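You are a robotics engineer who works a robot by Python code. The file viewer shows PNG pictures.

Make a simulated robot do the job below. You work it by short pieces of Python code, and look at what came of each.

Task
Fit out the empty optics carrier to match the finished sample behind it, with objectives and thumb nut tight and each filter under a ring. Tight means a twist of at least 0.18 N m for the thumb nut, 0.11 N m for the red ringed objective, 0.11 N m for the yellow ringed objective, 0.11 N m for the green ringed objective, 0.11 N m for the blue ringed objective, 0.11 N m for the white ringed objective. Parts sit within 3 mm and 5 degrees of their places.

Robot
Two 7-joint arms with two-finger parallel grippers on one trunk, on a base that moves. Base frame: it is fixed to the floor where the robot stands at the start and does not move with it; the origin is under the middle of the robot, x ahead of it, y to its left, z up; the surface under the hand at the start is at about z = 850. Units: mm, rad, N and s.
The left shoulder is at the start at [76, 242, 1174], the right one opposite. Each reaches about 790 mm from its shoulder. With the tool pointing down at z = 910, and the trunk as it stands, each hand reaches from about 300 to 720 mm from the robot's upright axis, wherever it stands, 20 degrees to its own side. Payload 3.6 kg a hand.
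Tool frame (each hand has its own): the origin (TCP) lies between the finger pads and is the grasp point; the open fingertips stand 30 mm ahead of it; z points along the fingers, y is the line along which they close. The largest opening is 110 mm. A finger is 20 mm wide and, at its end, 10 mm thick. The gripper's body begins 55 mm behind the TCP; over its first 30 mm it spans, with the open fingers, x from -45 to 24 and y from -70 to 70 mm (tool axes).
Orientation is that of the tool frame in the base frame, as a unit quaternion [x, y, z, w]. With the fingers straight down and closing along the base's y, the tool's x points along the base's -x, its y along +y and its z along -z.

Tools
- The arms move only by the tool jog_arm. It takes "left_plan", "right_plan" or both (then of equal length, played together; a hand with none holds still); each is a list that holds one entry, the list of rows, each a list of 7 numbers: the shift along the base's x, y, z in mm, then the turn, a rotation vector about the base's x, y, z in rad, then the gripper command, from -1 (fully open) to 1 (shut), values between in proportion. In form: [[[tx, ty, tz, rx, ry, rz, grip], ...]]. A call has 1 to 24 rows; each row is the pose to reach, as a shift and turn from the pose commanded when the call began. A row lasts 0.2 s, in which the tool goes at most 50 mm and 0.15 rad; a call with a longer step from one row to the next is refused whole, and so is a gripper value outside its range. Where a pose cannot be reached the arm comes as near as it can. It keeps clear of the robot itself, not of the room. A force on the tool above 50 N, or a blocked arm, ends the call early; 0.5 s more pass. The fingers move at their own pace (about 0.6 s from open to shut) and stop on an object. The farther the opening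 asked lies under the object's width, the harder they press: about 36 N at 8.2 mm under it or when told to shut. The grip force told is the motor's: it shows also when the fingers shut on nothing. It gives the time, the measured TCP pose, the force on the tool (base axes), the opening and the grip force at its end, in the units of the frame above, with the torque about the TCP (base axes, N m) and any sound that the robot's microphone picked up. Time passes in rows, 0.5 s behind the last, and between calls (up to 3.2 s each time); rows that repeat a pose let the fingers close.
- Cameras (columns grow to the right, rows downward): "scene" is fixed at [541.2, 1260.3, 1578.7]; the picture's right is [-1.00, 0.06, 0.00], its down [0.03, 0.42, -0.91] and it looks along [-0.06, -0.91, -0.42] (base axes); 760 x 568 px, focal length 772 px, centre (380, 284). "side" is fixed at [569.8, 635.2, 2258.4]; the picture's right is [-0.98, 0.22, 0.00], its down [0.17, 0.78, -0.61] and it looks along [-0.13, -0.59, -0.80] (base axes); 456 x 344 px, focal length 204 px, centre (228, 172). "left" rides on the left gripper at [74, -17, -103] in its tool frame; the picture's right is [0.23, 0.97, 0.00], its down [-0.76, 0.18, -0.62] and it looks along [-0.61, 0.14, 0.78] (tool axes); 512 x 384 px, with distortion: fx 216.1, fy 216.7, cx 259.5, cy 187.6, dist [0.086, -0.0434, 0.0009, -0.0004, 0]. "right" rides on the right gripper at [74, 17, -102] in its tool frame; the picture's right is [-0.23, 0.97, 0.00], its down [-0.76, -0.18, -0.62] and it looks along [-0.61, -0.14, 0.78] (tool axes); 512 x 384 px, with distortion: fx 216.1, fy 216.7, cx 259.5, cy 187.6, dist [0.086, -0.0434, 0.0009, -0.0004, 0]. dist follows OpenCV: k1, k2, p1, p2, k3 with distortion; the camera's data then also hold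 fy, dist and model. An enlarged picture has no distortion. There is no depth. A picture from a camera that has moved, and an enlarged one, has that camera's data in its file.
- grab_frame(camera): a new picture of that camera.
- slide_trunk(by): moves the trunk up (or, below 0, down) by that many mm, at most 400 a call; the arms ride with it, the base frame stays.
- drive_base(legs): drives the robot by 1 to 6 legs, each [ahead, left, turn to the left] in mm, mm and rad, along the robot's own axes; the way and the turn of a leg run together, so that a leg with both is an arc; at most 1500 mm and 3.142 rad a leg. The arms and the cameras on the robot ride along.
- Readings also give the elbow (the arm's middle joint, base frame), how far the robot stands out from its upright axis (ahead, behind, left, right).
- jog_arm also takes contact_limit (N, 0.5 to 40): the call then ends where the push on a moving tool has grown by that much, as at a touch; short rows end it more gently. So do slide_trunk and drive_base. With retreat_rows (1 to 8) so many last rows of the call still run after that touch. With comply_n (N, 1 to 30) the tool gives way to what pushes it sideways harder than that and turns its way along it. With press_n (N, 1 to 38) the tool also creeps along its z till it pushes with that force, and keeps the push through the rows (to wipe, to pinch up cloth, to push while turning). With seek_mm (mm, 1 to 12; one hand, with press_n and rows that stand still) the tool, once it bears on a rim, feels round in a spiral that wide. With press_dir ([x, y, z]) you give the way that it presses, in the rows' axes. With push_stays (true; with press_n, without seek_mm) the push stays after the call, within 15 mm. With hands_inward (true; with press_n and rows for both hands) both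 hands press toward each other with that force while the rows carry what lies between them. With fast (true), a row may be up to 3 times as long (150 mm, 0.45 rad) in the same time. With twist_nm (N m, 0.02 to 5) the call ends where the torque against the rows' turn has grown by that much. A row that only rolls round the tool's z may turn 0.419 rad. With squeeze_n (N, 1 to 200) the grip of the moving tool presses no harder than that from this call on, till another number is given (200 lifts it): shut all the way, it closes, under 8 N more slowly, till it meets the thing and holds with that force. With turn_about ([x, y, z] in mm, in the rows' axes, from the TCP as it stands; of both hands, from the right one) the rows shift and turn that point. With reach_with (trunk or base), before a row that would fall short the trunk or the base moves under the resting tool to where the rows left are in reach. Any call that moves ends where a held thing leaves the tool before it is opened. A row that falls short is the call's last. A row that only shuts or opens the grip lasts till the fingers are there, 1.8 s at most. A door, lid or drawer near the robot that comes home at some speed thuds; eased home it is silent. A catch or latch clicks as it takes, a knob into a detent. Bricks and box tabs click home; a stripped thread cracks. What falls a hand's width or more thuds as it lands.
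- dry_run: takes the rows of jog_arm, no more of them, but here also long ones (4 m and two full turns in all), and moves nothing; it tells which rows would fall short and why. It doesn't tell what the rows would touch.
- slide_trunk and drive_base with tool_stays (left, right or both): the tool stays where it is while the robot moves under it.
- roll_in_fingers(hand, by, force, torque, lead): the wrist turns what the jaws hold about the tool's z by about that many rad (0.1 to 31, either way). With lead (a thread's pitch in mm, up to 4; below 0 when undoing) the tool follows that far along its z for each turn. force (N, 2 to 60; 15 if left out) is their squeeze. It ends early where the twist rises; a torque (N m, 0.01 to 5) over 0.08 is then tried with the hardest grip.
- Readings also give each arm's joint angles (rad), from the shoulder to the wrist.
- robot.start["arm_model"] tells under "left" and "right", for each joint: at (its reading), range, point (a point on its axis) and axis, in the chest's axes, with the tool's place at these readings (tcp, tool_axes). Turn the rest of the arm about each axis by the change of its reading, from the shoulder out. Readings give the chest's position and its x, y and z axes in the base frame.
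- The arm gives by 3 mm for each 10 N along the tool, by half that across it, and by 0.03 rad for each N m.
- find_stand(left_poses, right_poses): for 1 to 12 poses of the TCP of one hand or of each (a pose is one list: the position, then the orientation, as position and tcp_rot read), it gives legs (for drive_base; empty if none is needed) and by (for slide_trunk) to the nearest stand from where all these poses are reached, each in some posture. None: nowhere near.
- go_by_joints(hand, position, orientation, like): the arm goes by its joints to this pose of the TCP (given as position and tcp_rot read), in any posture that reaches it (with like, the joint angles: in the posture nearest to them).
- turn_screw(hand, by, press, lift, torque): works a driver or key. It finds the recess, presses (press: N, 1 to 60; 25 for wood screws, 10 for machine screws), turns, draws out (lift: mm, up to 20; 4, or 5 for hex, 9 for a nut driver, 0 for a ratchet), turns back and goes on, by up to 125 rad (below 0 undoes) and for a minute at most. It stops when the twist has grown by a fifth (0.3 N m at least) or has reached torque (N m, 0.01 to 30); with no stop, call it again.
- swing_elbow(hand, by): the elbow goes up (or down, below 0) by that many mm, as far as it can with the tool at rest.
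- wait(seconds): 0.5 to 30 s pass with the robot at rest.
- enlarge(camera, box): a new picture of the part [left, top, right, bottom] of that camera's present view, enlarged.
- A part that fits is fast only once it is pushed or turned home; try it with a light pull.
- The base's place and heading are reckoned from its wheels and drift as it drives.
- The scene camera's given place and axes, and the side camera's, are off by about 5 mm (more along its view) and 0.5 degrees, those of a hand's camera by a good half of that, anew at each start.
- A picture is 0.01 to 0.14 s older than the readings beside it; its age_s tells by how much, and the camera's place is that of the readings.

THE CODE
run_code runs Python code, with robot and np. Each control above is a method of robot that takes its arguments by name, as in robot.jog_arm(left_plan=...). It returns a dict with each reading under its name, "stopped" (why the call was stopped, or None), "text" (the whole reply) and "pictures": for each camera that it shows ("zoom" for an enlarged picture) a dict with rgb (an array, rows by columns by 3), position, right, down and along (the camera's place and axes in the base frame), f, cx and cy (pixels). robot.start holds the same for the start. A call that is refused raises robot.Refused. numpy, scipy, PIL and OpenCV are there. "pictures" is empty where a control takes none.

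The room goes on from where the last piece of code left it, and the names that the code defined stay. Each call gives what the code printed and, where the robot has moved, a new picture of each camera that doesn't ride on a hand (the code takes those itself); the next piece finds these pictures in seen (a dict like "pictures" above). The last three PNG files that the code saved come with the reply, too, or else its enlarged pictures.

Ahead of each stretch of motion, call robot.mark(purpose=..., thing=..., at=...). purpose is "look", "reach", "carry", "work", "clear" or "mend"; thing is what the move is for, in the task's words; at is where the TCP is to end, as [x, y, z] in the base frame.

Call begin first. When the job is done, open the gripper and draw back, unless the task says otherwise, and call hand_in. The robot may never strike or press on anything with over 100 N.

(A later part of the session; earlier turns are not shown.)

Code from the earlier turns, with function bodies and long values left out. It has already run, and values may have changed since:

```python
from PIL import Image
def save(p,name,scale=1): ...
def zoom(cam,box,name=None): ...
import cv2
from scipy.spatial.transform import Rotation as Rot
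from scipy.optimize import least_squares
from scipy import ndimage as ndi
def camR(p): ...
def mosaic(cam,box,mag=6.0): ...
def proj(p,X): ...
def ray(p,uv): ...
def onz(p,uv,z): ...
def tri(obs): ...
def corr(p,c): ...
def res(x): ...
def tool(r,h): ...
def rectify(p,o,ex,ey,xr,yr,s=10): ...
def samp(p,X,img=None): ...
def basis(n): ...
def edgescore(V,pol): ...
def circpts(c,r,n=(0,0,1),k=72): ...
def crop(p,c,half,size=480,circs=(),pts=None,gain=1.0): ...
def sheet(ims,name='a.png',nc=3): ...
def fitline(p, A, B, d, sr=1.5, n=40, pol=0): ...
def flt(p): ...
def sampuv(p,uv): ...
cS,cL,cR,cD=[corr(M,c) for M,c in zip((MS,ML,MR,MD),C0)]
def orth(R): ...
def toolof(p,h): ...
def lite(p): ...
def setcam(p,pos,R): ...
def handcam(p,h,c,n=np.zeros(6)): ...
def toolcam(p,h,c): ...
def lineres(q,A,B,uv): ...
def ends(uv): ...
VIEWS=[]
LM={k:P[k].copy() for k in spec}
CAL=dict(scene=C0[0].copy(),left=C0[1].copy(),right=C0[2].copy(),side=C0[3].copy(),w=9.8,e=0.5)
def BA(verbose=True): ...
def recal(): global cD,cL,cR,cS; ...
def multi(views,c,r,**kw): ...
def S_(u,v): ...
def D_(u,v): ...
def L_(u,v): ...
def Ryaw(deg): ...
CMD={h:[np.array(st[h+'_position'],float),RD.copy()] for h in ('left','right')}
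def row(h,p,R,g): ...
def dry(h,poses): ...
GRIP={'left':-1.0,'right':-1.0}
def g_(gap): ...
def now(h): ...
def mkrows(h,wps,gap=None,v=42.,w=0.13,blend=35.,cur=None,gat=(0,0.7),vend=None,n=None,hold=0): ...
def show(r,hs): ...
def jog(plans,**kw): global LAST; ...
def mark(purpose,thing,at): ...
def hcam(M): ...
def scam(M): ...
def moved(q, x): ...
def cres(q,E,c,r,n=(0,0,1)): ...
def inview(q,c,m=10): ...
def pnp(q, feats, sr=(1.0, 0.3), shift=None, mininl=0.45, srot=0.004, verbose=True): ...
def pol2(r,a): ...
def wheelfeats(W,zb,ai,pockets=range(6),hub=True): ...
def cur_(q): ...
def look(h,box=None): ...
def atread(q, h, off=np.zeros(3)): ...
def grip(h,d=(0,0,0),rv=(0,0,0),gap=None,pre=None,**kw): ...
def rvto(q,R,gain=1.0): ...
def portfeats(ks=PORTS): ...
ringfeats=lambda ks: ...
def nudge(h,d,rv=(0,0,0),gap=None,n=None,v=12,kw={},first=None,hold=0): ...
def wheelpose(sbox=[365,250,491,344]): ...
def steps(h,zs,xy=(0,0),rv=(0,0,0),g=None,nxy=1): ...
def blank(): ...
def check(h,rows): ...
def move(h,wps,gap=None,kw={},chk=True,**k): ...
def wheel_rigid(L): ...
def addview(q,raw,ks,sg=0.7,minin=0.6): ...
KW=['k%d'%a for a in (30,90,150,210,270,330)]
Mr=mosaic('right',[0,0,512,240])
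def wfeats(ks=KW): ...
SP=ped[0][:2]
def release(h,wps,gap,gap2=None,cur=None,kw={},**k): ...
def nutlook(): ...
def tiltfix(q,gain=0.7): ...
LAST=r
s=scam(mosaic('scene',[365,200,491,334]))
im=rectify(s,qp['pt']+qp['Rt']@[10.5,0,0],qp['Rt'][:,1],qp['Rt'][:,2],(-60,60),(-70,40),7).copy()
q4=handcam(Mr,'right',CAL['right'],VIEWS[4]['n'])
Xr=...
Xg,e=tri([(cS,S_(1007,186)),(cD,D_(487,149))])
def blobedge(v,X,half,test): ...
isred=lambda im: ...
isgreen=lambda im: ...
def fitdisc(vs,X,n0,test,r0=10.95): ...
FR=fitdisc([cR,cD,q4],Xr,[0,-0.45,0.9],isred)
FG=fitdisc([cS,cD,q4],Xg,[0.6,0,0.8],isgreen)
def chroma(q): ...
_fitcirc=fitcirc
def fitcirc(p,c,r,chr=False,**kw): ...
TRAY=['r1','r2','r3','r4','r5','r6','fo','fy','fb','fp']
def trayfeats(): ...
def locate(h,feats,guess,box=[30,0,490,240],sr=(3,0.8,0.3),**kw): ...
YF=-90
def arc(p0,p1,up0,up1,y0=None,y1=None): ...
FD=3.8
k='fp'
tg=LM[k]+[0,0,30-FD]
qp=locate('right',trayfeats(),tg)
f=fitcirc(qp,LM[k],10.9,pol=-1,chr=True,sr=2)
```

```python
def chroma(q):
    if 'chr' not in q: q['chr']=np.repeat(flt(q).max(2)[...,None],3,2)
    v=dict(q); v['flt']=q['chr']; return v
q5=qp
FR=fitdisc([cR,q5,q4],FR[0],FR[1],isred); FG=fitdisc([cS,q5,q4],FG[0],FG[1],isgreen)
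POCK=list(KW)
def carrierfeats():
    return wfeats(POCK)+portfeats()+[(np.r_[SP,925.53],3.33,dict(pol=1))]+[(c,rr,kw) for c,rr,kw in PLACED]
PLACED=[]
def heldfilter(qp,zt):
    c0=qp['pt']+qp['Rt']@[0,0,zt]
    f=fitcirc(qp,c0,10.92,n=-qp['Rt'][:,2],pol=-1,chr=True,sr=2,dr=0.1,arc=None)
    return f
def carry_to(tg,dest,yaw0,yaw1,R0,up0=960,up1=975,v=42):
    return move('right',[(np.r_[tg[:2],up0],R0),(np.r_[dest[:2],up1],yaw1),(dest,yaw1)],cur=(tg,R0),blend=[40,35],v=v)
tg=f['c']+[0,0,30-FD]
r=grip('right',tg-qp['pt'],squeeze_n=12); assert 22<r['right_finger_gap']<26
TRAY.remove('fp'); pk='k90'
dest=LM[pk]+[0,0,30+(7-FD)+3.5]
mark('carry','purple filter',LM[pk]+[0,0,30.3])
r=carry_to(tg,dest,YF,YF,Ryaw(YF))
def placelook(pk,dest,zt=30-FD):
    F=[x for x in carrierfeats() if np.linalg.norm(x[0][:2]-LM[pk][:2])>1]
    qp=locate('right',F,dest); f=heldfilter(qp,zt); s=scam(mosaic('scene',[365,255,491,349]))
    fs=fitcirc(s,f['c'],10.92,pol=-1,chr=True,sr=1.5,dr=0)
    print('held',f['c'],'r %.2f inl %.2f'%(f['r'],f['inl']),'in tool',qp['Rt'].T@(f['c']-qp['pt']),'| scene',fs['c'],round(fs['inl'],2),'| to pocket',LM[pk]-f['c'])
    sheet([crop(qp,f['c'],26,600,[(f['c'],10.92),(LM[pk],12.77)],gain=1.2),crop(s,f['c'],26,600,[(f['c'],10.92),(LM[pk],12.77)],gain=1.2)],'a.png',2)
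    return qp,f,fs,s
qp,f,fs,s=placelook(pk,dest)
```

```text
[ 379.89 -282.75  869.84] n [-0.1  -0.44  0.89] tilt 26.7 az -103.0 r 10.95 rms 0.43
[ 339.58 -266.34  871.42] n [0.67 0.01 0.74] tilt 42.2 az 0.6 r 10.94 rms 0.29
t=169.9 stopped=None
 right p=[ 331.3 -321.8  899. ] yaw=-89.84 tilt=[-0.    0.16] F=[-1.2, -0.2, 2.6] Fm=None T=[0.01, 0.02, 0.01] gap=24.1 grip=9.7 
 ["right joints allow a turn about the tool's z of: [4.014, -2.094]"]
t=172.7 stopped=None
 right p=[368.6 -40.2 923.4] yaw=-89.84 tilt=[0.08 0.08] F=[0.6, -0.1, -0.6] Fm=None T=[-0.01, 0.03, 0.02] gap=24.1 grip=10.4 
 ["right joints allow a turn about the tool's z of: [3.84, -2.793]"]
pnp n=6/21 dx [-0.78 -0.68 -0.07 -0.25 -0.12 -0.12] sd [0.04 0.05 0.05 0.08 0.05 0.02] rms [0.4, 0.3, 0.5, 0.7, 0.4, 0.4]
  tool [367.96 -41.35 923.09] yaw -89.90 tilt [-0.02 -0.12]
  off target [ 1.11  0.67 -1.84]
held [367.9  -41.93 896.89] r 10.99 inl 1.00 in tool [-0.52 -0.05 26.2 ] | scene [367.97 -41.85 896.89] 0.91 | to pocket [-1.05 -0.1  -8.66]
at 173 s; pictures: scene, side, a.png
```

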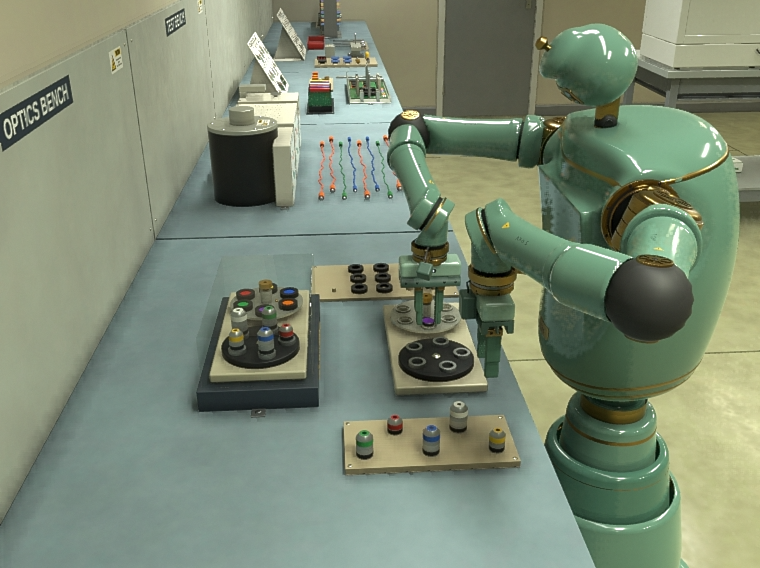

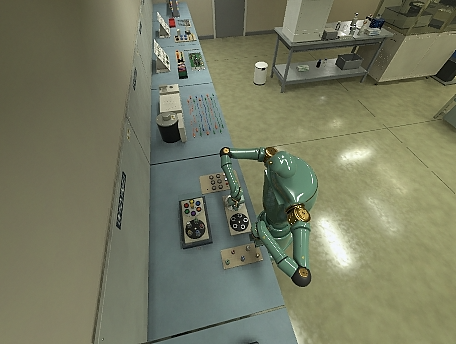

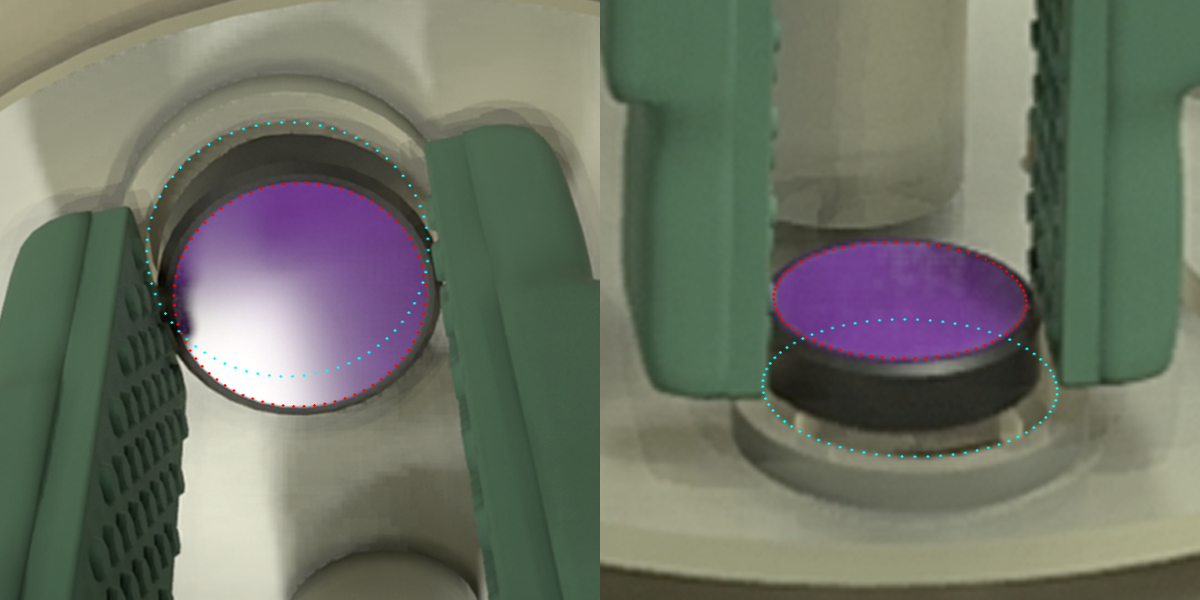

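```python
for k in KW:
    a=fitcirc(s,LM[k],12.77,pol=1,sr=1.2,dr=0); b=fitcirc(s,LM[k],15.45,sr=1.2,dr=0); print(k,a['c']-LM[k],round(a['inl'],2),b['c']-LM[k],round(b['inl'],2))
blank()
```

```text
k30 [0.01 0.04 0.  ] 0.95 [0.   0.06 0.  ] 0.9
k90 [0.   0.42 0.  ] 0.44 [0.03 0.24 0.  ] 0.55
k150 [0.   0.07 0.  ] 1.0 [0.02 0.35 0.  ] 0.57
k210 [0.01 0.03 0.  ] 0.57 [-0.11  0.01  0.  ] 0.51
k270 [0.35 1.88 0.  ] 0.33 [-0.6 -1.   0. ] 0.38
k330 [-0.02 -0.02  0.  ] 0.94 [-0.02  0.04  0.  ] 0.66
at 173 s; pictures: n.png
```

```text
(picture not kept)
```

```python
def lower_filter(pk,qp,f,fs=None):
    c=f['c'].copy()
    if fs is not None and fs['inl']>0.7 and abs(fs['c'][0]-c[0])<0.5: c[0]=(c[0]+fs['c'][0])/2
    d=(LM[pk]-c)[:2]; D=qp['pt'][2]-30-LM[pk][2]-0.25; gapz=c[2]-7-LM[pk][2]
    zs=[max(0.2,gapz-2.0),max(0.5,gapz-0.8)]; zs+=list(np.linspace(zs[-1],D,int(np.ceil((D-zs[-1])/1.1))+1)[1:])
    r=jog({'right':steps('right',zs,d)},contact_limit=5)
    return qp['pt']+np.r_[d,-D]
exp=lower_filter(pk,qp,f,fs)
qp,f,fs,s=placelook(pk,exp)
```

```text
t=174.1 stopped=None
 right p=[366.1 -40.9 919.8] yaw=-89.84 tilt=[0.08 0.08] F=[-1.0, -0.5, 3.9] Fm=None T=[0.02, 0.03, -0.01] gap=24.1 grip=9.8 
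 ["right joints allow a turn about the tool's z of: [3.84, -2.793]"]
pnp n=5/21 dx [ 0.43 -1.2  -1.21 -0.38 -0.05  0.02] sd [0.04 0.05 0.05 0.08 0.06 0.02] rms [0.5, 0.3, 0.6, 0.4, 0.4]
  tool [365.72 -41.18 921.26] yaw -89.88 tilt [-0.03 -0.1 ]
  off target [-1.16  0.27  2.78]
held [365.66 -41.82 895.06] r 10.95 inl 0.99 in tool [-0.59 -0.05 26.2 ] | scene [365.74 -41.69 895.06] 0.88 | to pocket [ 1.19 -0.2  -6.83]
at 174 s; pictures: scene, side, a.png
```

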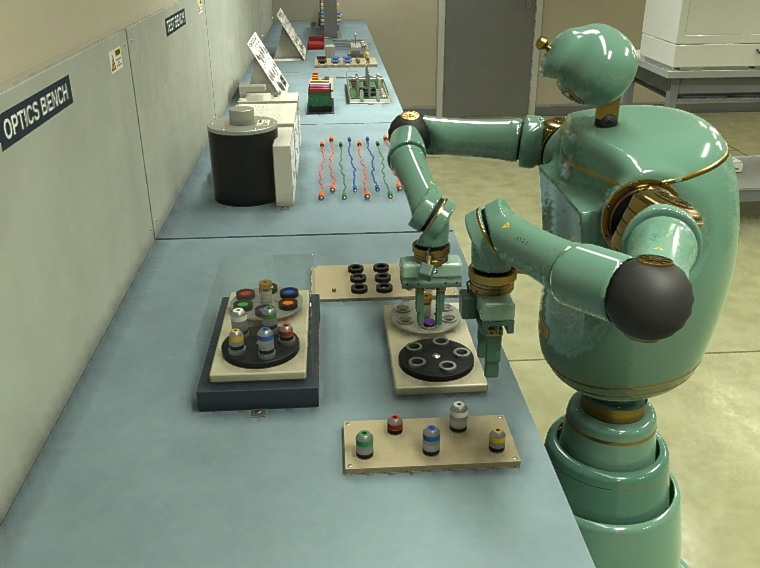

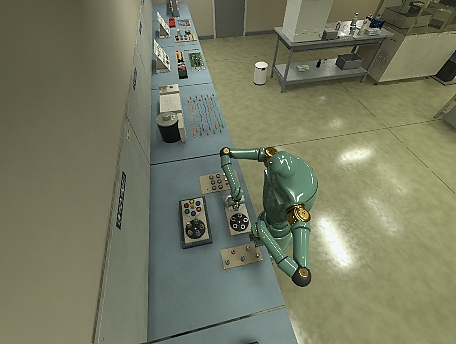

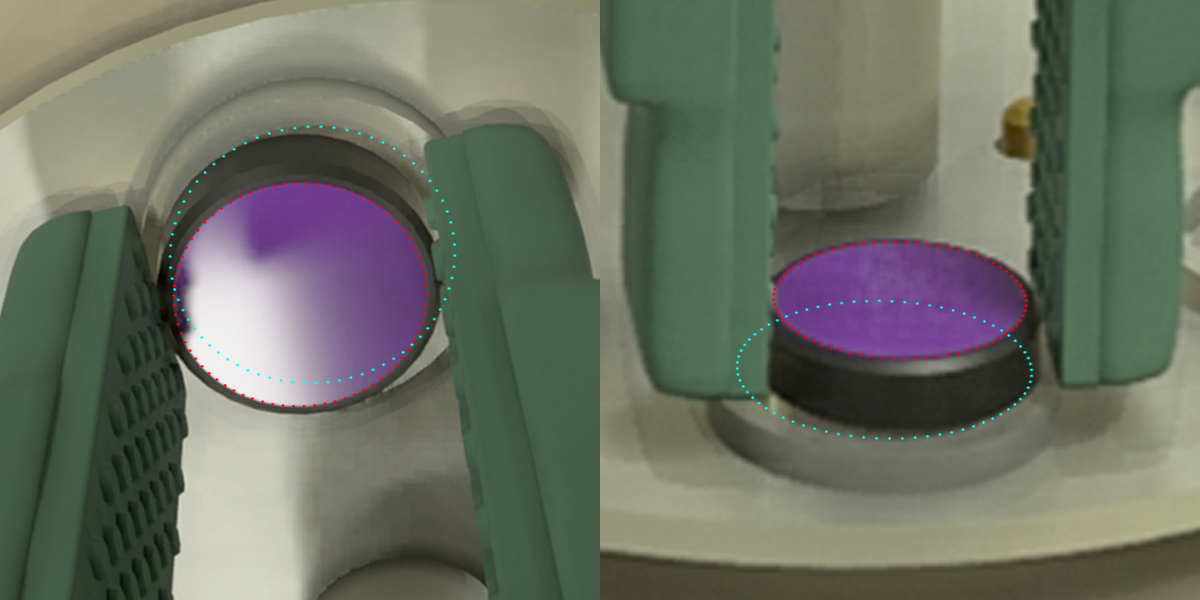

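```python
r=jog({'right':steps('right',[-1.2,-1.3,-0.5,0.4,1.2,1.8],(1.15,-0.2),nxy=2)},contact_limit=6)
qp,f,fs,s=placelook(pk,np.r_[366.85,-41.4,918.5])
```

```text
t=175.5 stopped=None
 right p=[366.7 -41.1 918.3] yaw=-89.84 tilt=[0.08 0.08] F=[0.6, -0.4, 4.8] Fm=None T=[0.01, 0.09, 0.03] gap=24.1 grip=9.3 
 ["right joints allow a turn about the tool's z of: [3.84, -2.793]"]
pnp n=6/21 dx [-0.01  0.01 -1.91 -0.24 -0.07 -0.06] sd [0.04 0.05 0.04 0.08 0.04 0.02] rms [0.5, 0.3, 1.0, 0.6, 0.4, 0.5]
  tool [366.86 -41.56 918.58] yaw -89.89 tilt [-0.01 -0.06]
  off target [ 0.01 -0.16  0.08]
held [366.8  -42.2  892.38] r 10.93 inl 0.96 in tool [-0.61 -0.06 26.2 ] | scene [366.89 -41.96 892.38] 0.89 | to pocket [ 0.06  0.18 -4.16]
at 176 s; pictures: scene, side, a.png
```

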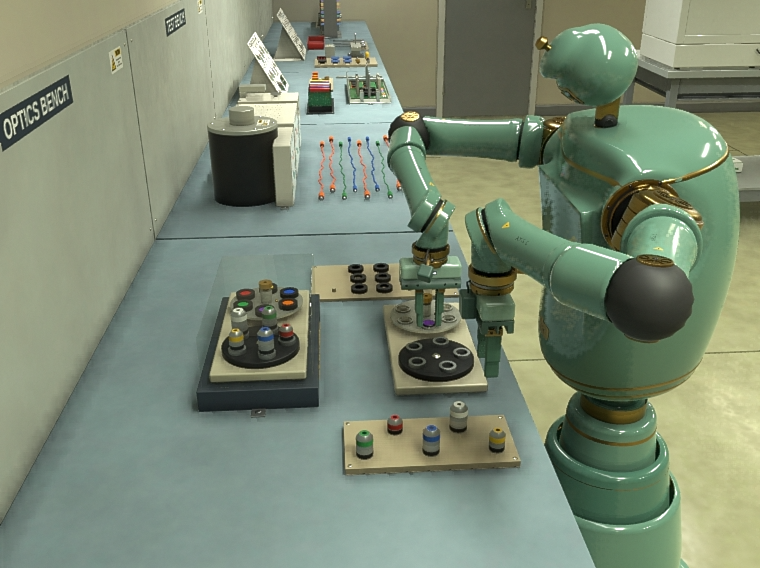

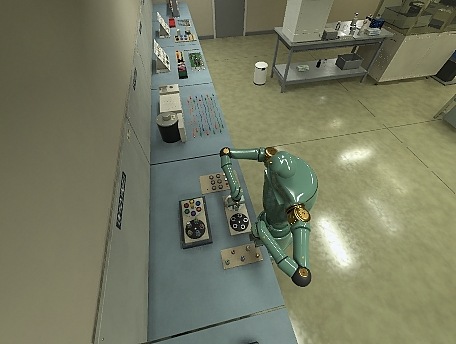

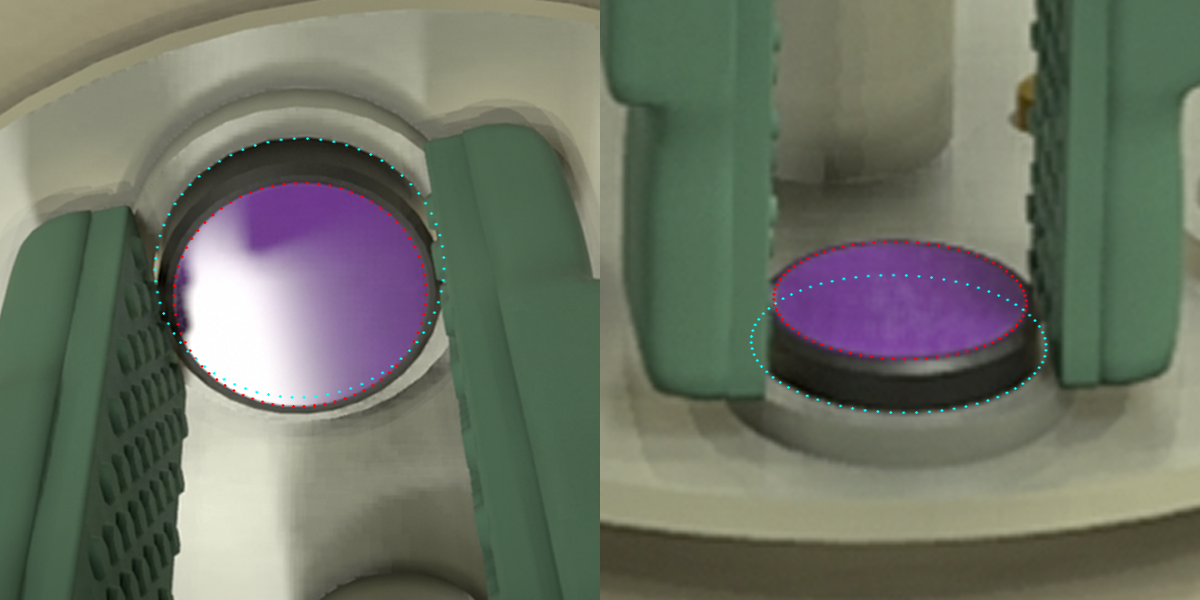

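```python
def mkrows(h,wps,gap=None,v=42.,w=0.13,blend=35.,cur=None,gat=(0,0.7),n=None,hold=0,tail=(0.16,0.06,0.015),nmax=24):
    p0,R0=cur if cur is not None else now(h)
    Ps=[np.array(p0,float)];Vs=[np.zeros(3)]
    for p,R in wps:
        R=Ryaw(R) if np.isscalar(R) else R
        Ps.append(np.array(p,float)); Vs.append(Vs[-1] if R is None else Rot.from_matrix(R@R0.T).as_rotvec())
    Z=np.c_[np.array(Ps)-p0,np.array(Vs)]
    def dist(a,b): return max(np.linalg.norm((b-a)[:3])/v,np.linalg.norm((b-a)[3:])/w)
    pts=[Z[0]]
    for i in range(1,len(Z)-1):
        la=np.linalg.norm((Z[i]-Z[i-1])[:3])+1e-6; lb=np.linalg.norm((Z[i+1]-Z[i])[:3])+1e-6; bl=blend[i-1] if np.ndim(blend) else blend
        A=Z[i]+(Z[i-1]-Z[i])*min(0.6 if i==1 else 0.5,bl/la); B=Z[i]+(Z[i+1]-Z[i])*min(0.6 if i==len(Z)-2 else 0.5,bl/lb)
        for t in np.linspace(0,1,13): pts.append((1-t)**2*A+2*t*(1-t)*Z[i]+t*t*B)
    pts.append(Z[-1]); pts=np.array(pts); s=np.r_[0,np.cumsum([dist(a,b)+1e-9 for a,b in zip(pts[:-1],pts[1:])])]; S=s[-1]
    if S>2.5:
        head=[0.3,0.7]; end=[0.75,0.5,0.3]+list(tail); m=max(0,int(np.ceil(S-sum(head)-sum(end)))); m=min(m,nmax-hold-len(head)-len(end)); sp=np.array(head+[1.]*m+end)
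    else:
        n=n or int(max(2,np.ceil(2.2*S)+1)); sp=np.minimum(np.minimum((np.arange(n)+0.8)/2.0,(n-np.arange(n)-0.35)/2.6),1)
    n=len(sp); u=np.cumsum(sp)/sp.sum()*S
    rows=np.array([np.interp(u,s,pts[:,j]) for j in range(6)]).T
    g0=GRIP[h]; g1=g0 if gap is None else g_(gap)
    gg=g0+(g1-g0)*np.clip((u/S-gat[0])/max(gat[1]-gat[0],1e-6),0,1)
    rows=np.c_[rows,gg]
    if hold: rows=np.vstack([rows]+[rows[-1:]]*hold)
    return rows
def next_pick(qp,k,name,gap1=30,gap2=36,yaw=YF,up0=975,up1=955,tg=None,R=None):
    tg=LM[k]+[0,0,30-FD] if tg is None else tg
    mark('reach',name,tg)
    R=yaw if R is None else R
    r=release('right',arc(qp['pt'],tg,up0,up1,None,R),gap1,gap2,cur=cur_(qp),blend=[32,40],nmax=23)
    return locate('right',trayfeats(),tg)
PLACED.append((LM[pk]+[0,0,3.0],10.92,dict(pol=-1,chr=True)))
k='fo'; qp=next_pick(qp,k,'orange filter')
r=robot.wait(seconds=0.6); LAST=r
qp=locate('right',trayfeats(),LM[k]+[0,0,30-FD])
f=fitcirc(qp,LM[k],10.9,pol=-1,chr=True,sr=2); print(f['c']-LM[k],f['r'],f['inl'])
s=scam(mosaic('scene',[365,255,491,349])); fs=fitcirc(s,LM['k90']+[0,0,3],10.92,pol=-1,chr=True,sr=1.5); print('purple',fs['c']-LM['k90'])
sheet([crop(qp,f['c'],40,600),crop(s,LM['k90'],26,600)],'a.png',2)
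```

```text
t=179.7 stopped=None
 right p=[ 382.1 -375.6  898.4] yaw=-90.32 tilt=[0.41 0.24] F=[0.3, -0.1, -0.1] Fm=None T=[0.0, 0.02, -0.01] gap=36.3 grip=0.1 
 ["right joints allow a turn about the tool's z of: [4.189, -1.745]"]
pnp n=10/19 dx [-0.15  0.51 -0.95 -0.08 -0.16 -0.13] sd [0.02 0.03 0.03 0.05 0.02 0.01] rms [0.6, 0.5, 0.6, 0.4, 0.6, 0.4, 1.0, 1.0, 1.3, 0.5]
  tool [ 381.95 -376.62  898.95] yaw -90.16 tilt [0.24 0.21]
  off target [ 0.31 -0.25 -0.54]
pnp n=10/19 dx [-0.19  0.43 -0.86 -0.08 -0.16 -0.13] sd [0.02 0.03 0.03 0.05 0.02 0.01] rms [0.6, 0.5, 0.6, 0.4, 0.6, 0.5, 1.0, 1.0, 1.2, 0.5]
  tool [ 382.   -376.49  899.12] yaw -90.14 tilt [0.28 0.22]
  off target [ 0.36 -0.12 -0.38]
[0.07 0.   0.  ] 10.99668554649628 1.0
purple [0.14 0.42 3.  ]
at 180 s; pictures: scene, side, a.png
```

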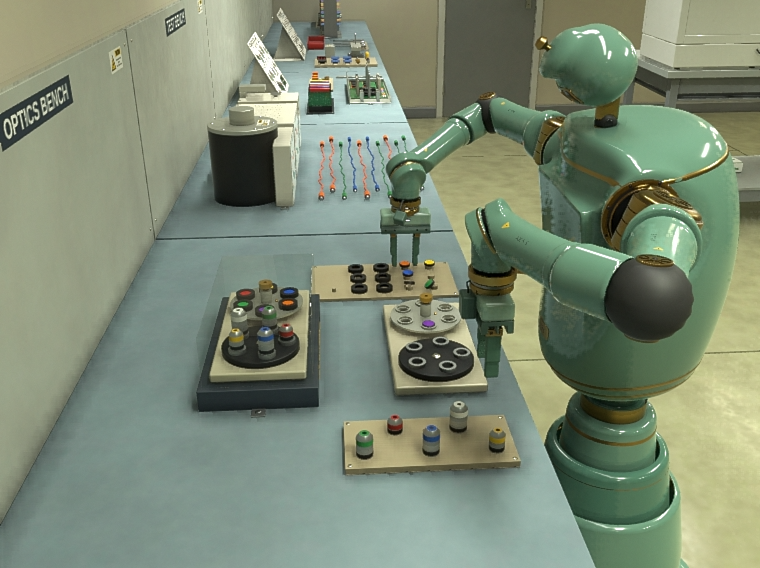

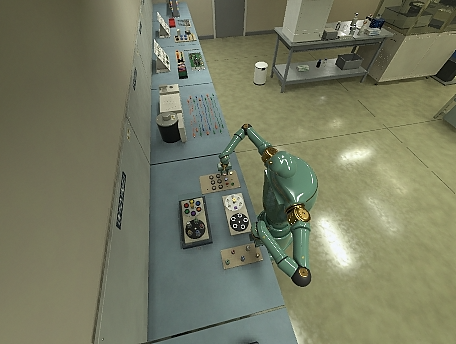

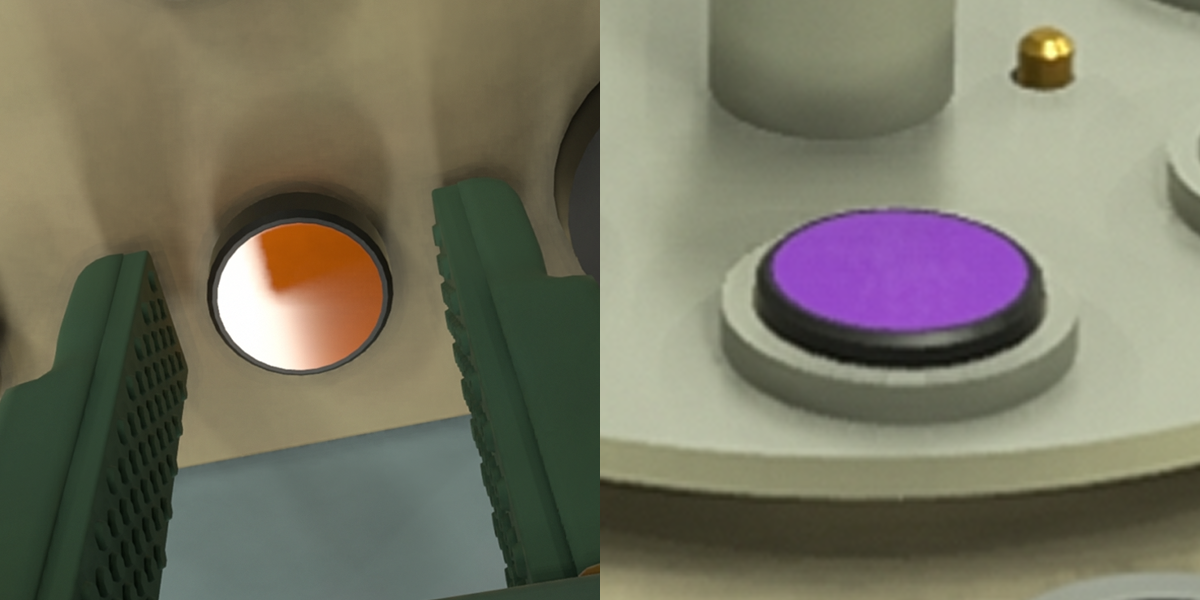

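```python
def take_filter(qp,k,pk,name):
    f=fitcirc(qp,LM[k],10.9,pol=-1,chr=True,sr=2); assert f['inl']>0.6 and np.linalg.norm(f['c']-LM[k])<1.5
    tg=f['c']+[0,0,30-FD]; d=tg-qp['pt']
    if np.linalg.norm(d)<0.6: d=np.zeros(3); tg=qp['pt'].copy()
    r=grip('right',d,squeeze_n=12); assert 22<r['right_finger_gap']<26
    zt=tg[2]-LM[k][2]; TRAY.remove(k)
    dest=LM[pk]+[0,0,zt+7+3]
    mark('carry',name,LM[pk]+[0,0,30.3])
    carry_to(tg,dest,YF,YF,qp['Rt'])
    return (zt,)+placelook(pk,dest,zt)
pk='k150'; zt,qp,f,fs,s=take_filter(qp,'fo',pk,'orange filter')
```

```text
t=181.6 stopped=None
 right p=[ 382.3 -375.7  897.9] yaw=-90.24 tilt=[0.24 0.08] F=[0.2, 0.4, 0.1] Fm=[0.01, 0.14, 0.14] T=[0.04, 0.03, 0.01] gap=24.2 grip=9.7 
 ["right joints allow a turn about the tool's z of: [4.189, -1.745]"]
t=184.8 stopped=None
 right p=[324.2 -65.8 922.9] yaw=-90.24 tilt=[-0.08 -0.08] F=[0.5, 0.3, 0.0] Fm=None T=[0.01, -0.02, 0.01] gap=24.2 grip=9.3 
 ["right joints allow a turn about the tool's z of: [3.665, -2.967]"]
pnp n=10/22 dx [-0.94 -0.69  0.89 -0.13 -0.15  0.06] sd [0.03 0.04 0.06 0.04 0.03 0.02] rms [0.6, 0.4, 0.9, 0.5, 0.4, 0.4, 0.4, 0.3, 0.3, 1.4]
  tool [324.11 -67.41 923.1 ] yaw -90.10 tilt [-0.15 -0.14]
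  off target [-0.38 -0.76 -0.96]
held [323.89 -67.91 897.28] r 11.08 inl 1.00 in tool [-0.44 -0.16 25.82] | scene [323.51 -69.48 897.28] 0.85 | to pocket [ 0.6   1.26 -9.04]
at 185 s; pictures: scene, side, a.png
```

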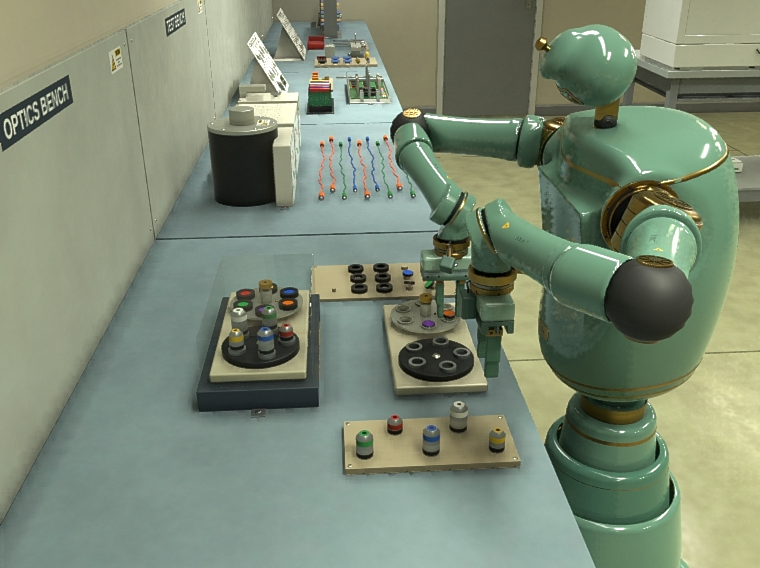

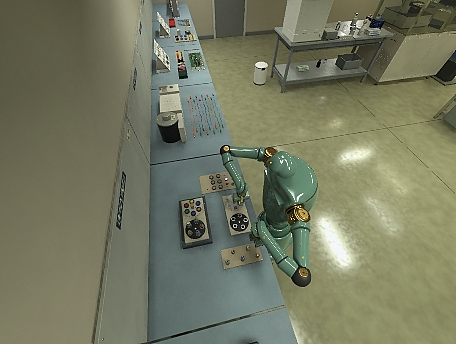

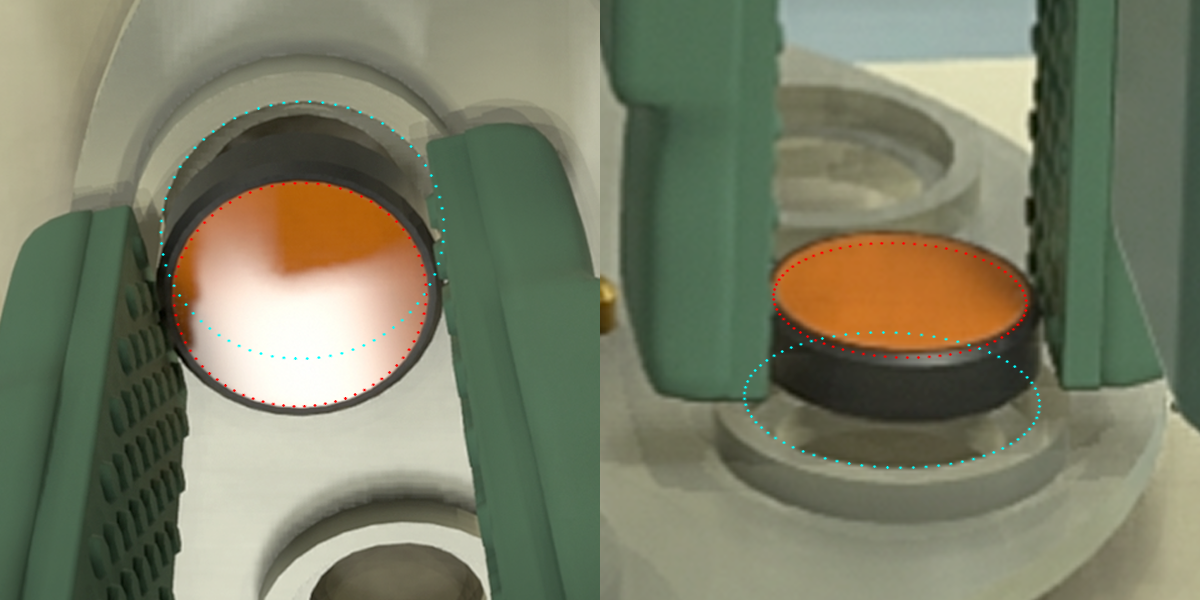

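```python
def placelook(pk,dest,zt=30-FD,verbose=False):
    F=[x for x in carrierfeats() if np.linalg.norm(x[0][:2]-LM[pk][:2])>1]
    qp=locate('right',F,dest,verbose=verbose); f=heldfilter(qp,zt); s=scam(mosaic('scene',[365,255,491,349]))
    fs=fitcirc(s,f['c'],10.92,pol=-1,chr=True,sr=1.8,dr=0); c=f['c']
    cr=qp['position']+(f['c']-qp['position'])*10.97/f['r']
    if fs['inl']>0.55 and abs(fs['r']-10.92)<0.25:
        X,e=tri([(qp,f['uv']),(s,fs['uv'])])
        if max(e)<0.25: c=X
        else: c=cr
    else: c=cr
    print('held',c,'(by size',cr,') r %.2f inl %.2f/%.2f'%(f['r'],f['inl'],fs['inl']),'in tool',qp['Rt'].T@(c-qp['pt']),'| to pocket',LM[pk]-c)
    sheet([crop(qp,c,26,500,[(c,10.92),(LM[pk],12.77)],gain=1.2),crop(s,c,26,500,[(c,10.92),(LM[pk],12.77)],gain=1.2)],'a.png',2)
    return qp,c,(qp['Rt'].T@(c-qp['pt']))[2]
def insert_filter(pk,qp,c,zt):
    for it in range(3):
        d=(LM[pk]-c)[:2]; gapz=c[2]-7-LM[pk][2]
        if np.linalg.norm(d)<0.45: break
        dz=max(gapz-1.3,-0.5) if gapz>0.3 else -1.2
        jog({'right':steps('right',[dz*0.5,dz*0.9,dz],d,nxy=2)},contact_limit=5)
        qp,c,zt=placelook(pk,qp['pt']+np.r_[d,-dz],zt)
    d=(LM[pk]-c)[:2]; assert np.linalg.norm(d)<0.6
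    D=min(qp['pt'][2]-30-LM[pk][2]-0.3,c[2]-LM[pk][2]-2.9)
    jog({'right':steps('right',np.linspace(0,D,int(np.ceil(D/1.0))+1)[1:],d)},contact_limit=5)
    qp,c,zt=placelook(pk,qp['pt']+np.r_[d,-D],zt)
    ok=c[2]-7<LM[pk][2]-0.9 and np.linalg.norm((LM[pk]-c)[:2])<0.6; print('IN' if ok else 'NOT IN')
    return qp,c,zt,ok
qp,c,zt=placelook(pk,qp['pt'],zt)
qp,c,zt,ok=insert_filter(pk,qp,c,zt)
```

```text
off target [ 0. -0.  0.]
held [323.94 -67.27 898.42] (by size [324.01 -67.24 898.5 ] ) r 11.08 inl 1.00/0.86 in tool [ 0.19 -0.11 24.69] | to pocket [  0.55   0.63 -10.18]
t=185.6 stopped=None
 right p=[325.1 -65.5 921. ] yaw=-90.24 tilt=[-0.08 -0.08] F=[0.3, 0.3, -0.1] Fm=None T=[0.01, 0.02, 0.02] gap=24.2 grip=9.8 
 ["right joints allow a turn about the tool's z of: [3.665, -2.967]"]
  off target [0.46 0.6  0.32]
held [324.97 -66.04 896.84] (by size [325.03 -66.02 896.9 ] ) r 10.97 inl 0.99/0.88 in tool [ 0.19 -0.09 24.69] | to pocket [-0.48 -0.6  -8.61]
t=186.4 stopped=None
 right p=[324.6 -66.3 921.8] yaw=-90.24 tilt=[-0.08 -0.08] F=[-0.2, 0.8, -0.4] Fm=None T=[0.02, 0.04, 0.0] gap=24.2 grip=9.9 
 ["right joints allow a turn about the tool's z of: [3.665, -2.967]"]
  off target [-0.27 -0.28 -0.1 ]
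held [324.21 -66.93 896.42] (by size [324.29 -66.88 896.52] ) r 10.98 inl 1.00/0.88 in tool [ 0.18 -0.11 24.71] | to pocket [ 0.28  0.29 -8.18]
t=187.2 stopped=None
 right p=[325.2 -65.2 918.9] yaw=-90.24 tilt=[-0.08 -0.08] F=[0.2, -0.8, 0.5] Fm=None T=[-0.01, -0.01, 0.02] gap=24.2 grip=9.8 
 ["right joints allow a turn about the tool's z of: [3.665, -2.967]"]
  off target [-0.17  0.47  0.65]
held [324.34 -66.2  894.46] (by size [324.4  -66.21 894.45] ) r 10.97 inl 1.00/0.87 in tool [ 0.16 -0.1  24.73] | to pocket [ 0.15 -0.45 -6.22]
NOT IN
at 187 s; pictures: scene, side, a.png
```

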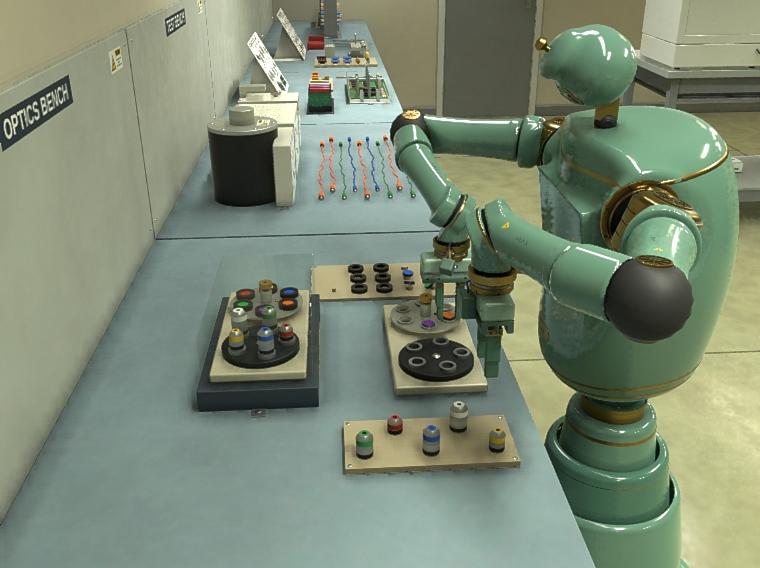

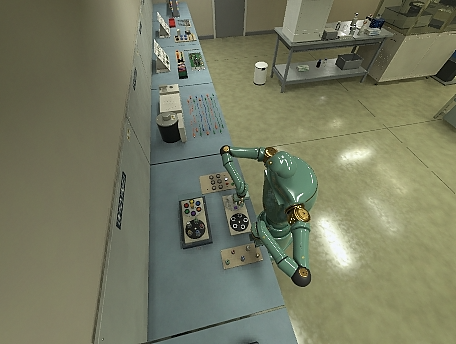

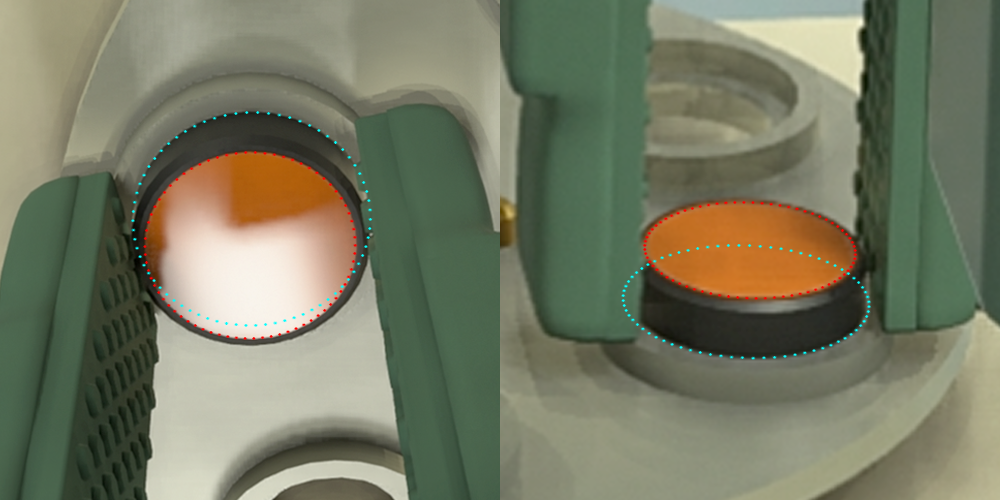

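```python
r=jog({'right':steps('right',[0.5,0.9],(0.05,-0.22))},contact_limit=5)
qp,c,zt=placelook(pk,qp['pt']+[0,-0.3,-0.9],zt)
```

```text
t=187.8 stopped=None
 right p=[324.7 -65.1 918.5] yaw=-90.16 tilt=[-0.08 -0.08] F=[-0.6, -0.3, 2.5] Fm=None T=[-0.01, -0.03, 0.04] gap=24.1 grip=9.9 
 ["right joints allow a turn about the tool's z of: [3.665, -2.967]"]
  off target [ 0.47 -0.29  0.28]
held [324.82 -66.75 893.86] (by size [324.87 -66.78 893.83] ) r 10.97 inl 1.00/0.88 in tool [ 0.17 -0.09 24.71] | to pocket [-0.33  0.11 -5.63]
at 188 s; pictures: scene, side, a.png
```

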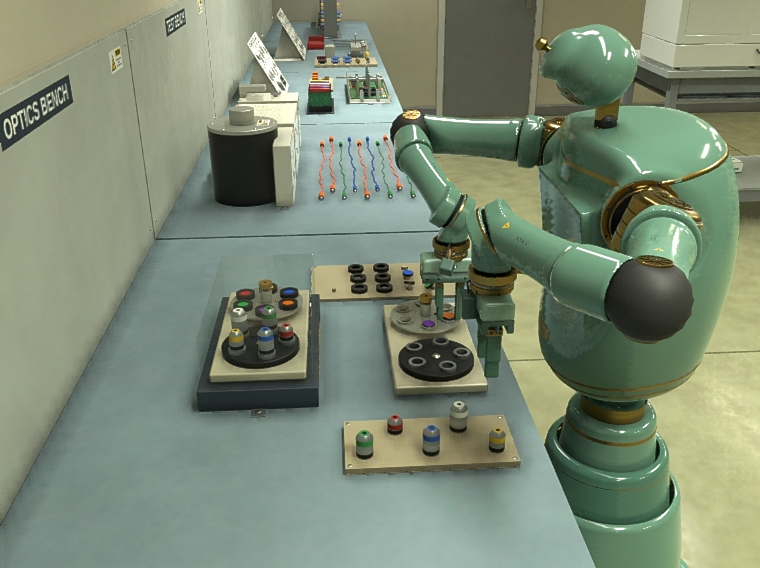

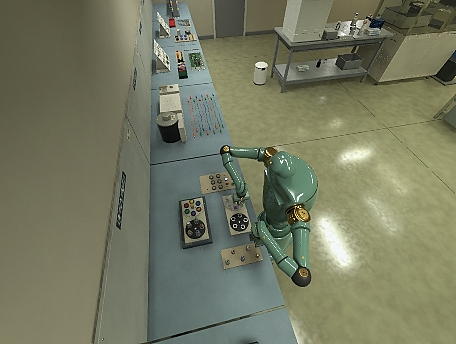

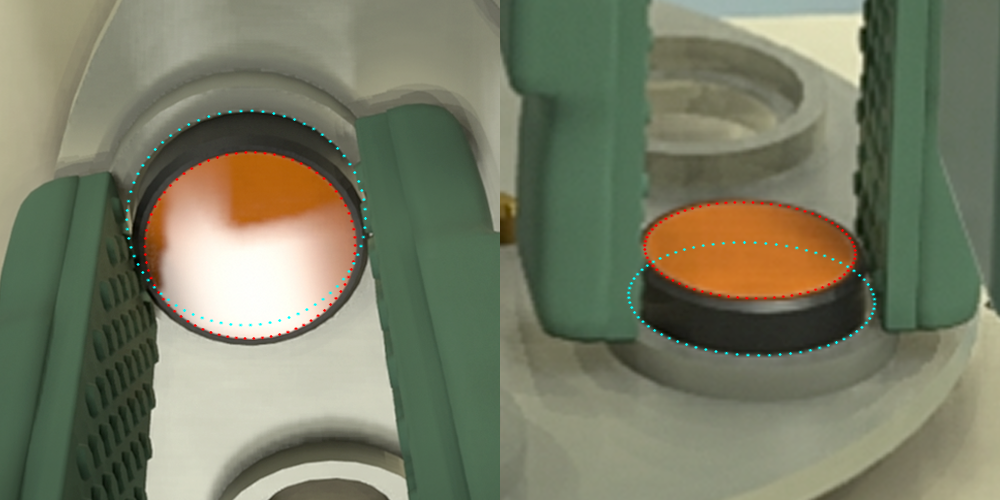

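```python
FD=3.4
def seated(pk):
    s=scam(mosaic('scene',[365,255,491,349])); fs=fitcirc(s,LM[pk]+[0,0,2.8],10.92,pol=-1,chr=True,sr=2.5,dr=0,freen=True)
    print('seated?',pk,fs['c']-LM[pk],'tilt',np.degrees(fs['n'][:2]),round(fs['inl'],2)); 
    PLACED.append((LM[pk]+[0,0,2.8],10.92,dict(pol=-1,chr=True))); return s
PLACED.clear(); PLACED.append((LM['k90']+[0,0,2.8],10.92,dict(pol=-1,chr=True)))
PLACED.clear()   # filters have play in their pockets, so they are no landmarks
def seated(pk):
    s=scam(mosaic('scene',[365,255,491,349])); fs=fitcirc(s,LM[pk]+[0,0,2.8],10.92,pol=-1,chr=True,sr=2.5,dr=0,freen=True)
    print('seated?',pk,fs['c']-LM[pk],'tilt',np.degrees(fs['n'][:2]),round(fs['inl'],2)); save(s,'s.png'); FILLED.add(pk); return s
FILLED={'k90'}
def wfeats(ks=KW):
    F=[]
    for k in ks:
        if k not in FILLED: F.append((LM[k],12.77,dict(pol=1)))
        F.append((LM[k],15.45,dict()))
    return F
qp=next_pick(qp,'fb','blue filter'); seated('k150')
pk='k210'; zt,qp,c,zt=take_filter(qp,'fb',pk,'blue filter')
```

```text
t=191.5 stopped=None
 right p=[ 379.  -322.6  898.7] yaw=-90.16 tilt=[-0.08  0.08] F=[0.4, 0.3, 0.0] Fm=None T=[0.02, 0.02, 0.03] gap=35.8 grip=0.1 
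 ["right joints allow a turn about the tool's z of: [4.189, -2.094]"]
pnp n=13/18 dx [-1.36 -0.44 -0.14 -0.12  0.06 -0.18] sd [0.02 0.02 0.02 0.02 0.02 0.01] rms [0.4, 0.4, 0.5, 0.4, 0.7, 0.5, 0.7, 0.5, 0.4, 0.4, 1.0, 1.2, 0.6]
  tool [ 378.39 -323.45  898.55] yaw -90.12 tilt [-0.3   0.02]
  off target [-0.7   1.01 -1.35]
seated? k150 [ 0.34 -0.16  2.8 ] tilt [ 0.06 -0.36] 1.0
t=193.1 stopped=None
 right p=[ 379.7 -322.9  899.6] yaw=-90.16 tilt=[-0.24  0.08] F=[0.5, -0.3, -0.3] Fm=None T=[0.0, 0.0, -0.01] gap=23.8 grip=10.0 
 ["right joints allow a turn about the tool's z of: [4.189, -2.094]"]
t=196.0 stopped=None
 right p=[ 325.4 -116.   924.8] yaw=-89.68 tilt=[ 0.32 -0.16] F=[1.3, -1.1, 0.8] Fm=None T=[-0.01, 0.01, 0.0] gap=23.8 grip=10.0 
 ["right joints allow a turn about the tool's z of: [3.84, -2.967]"]
  off target [-0.01 -0.99  0.81]
held [ 324.74 -116.67  899.19] (by size [ 324.81 -116.61  899.32] ) r 10.99 inl 1.00/0.79 in tool [ 0.04 -0.01 26.45] | to pocket [ -0.1    1.03 -10.96]
at 196 s; pictures: scene, side, s.png, a.png
```

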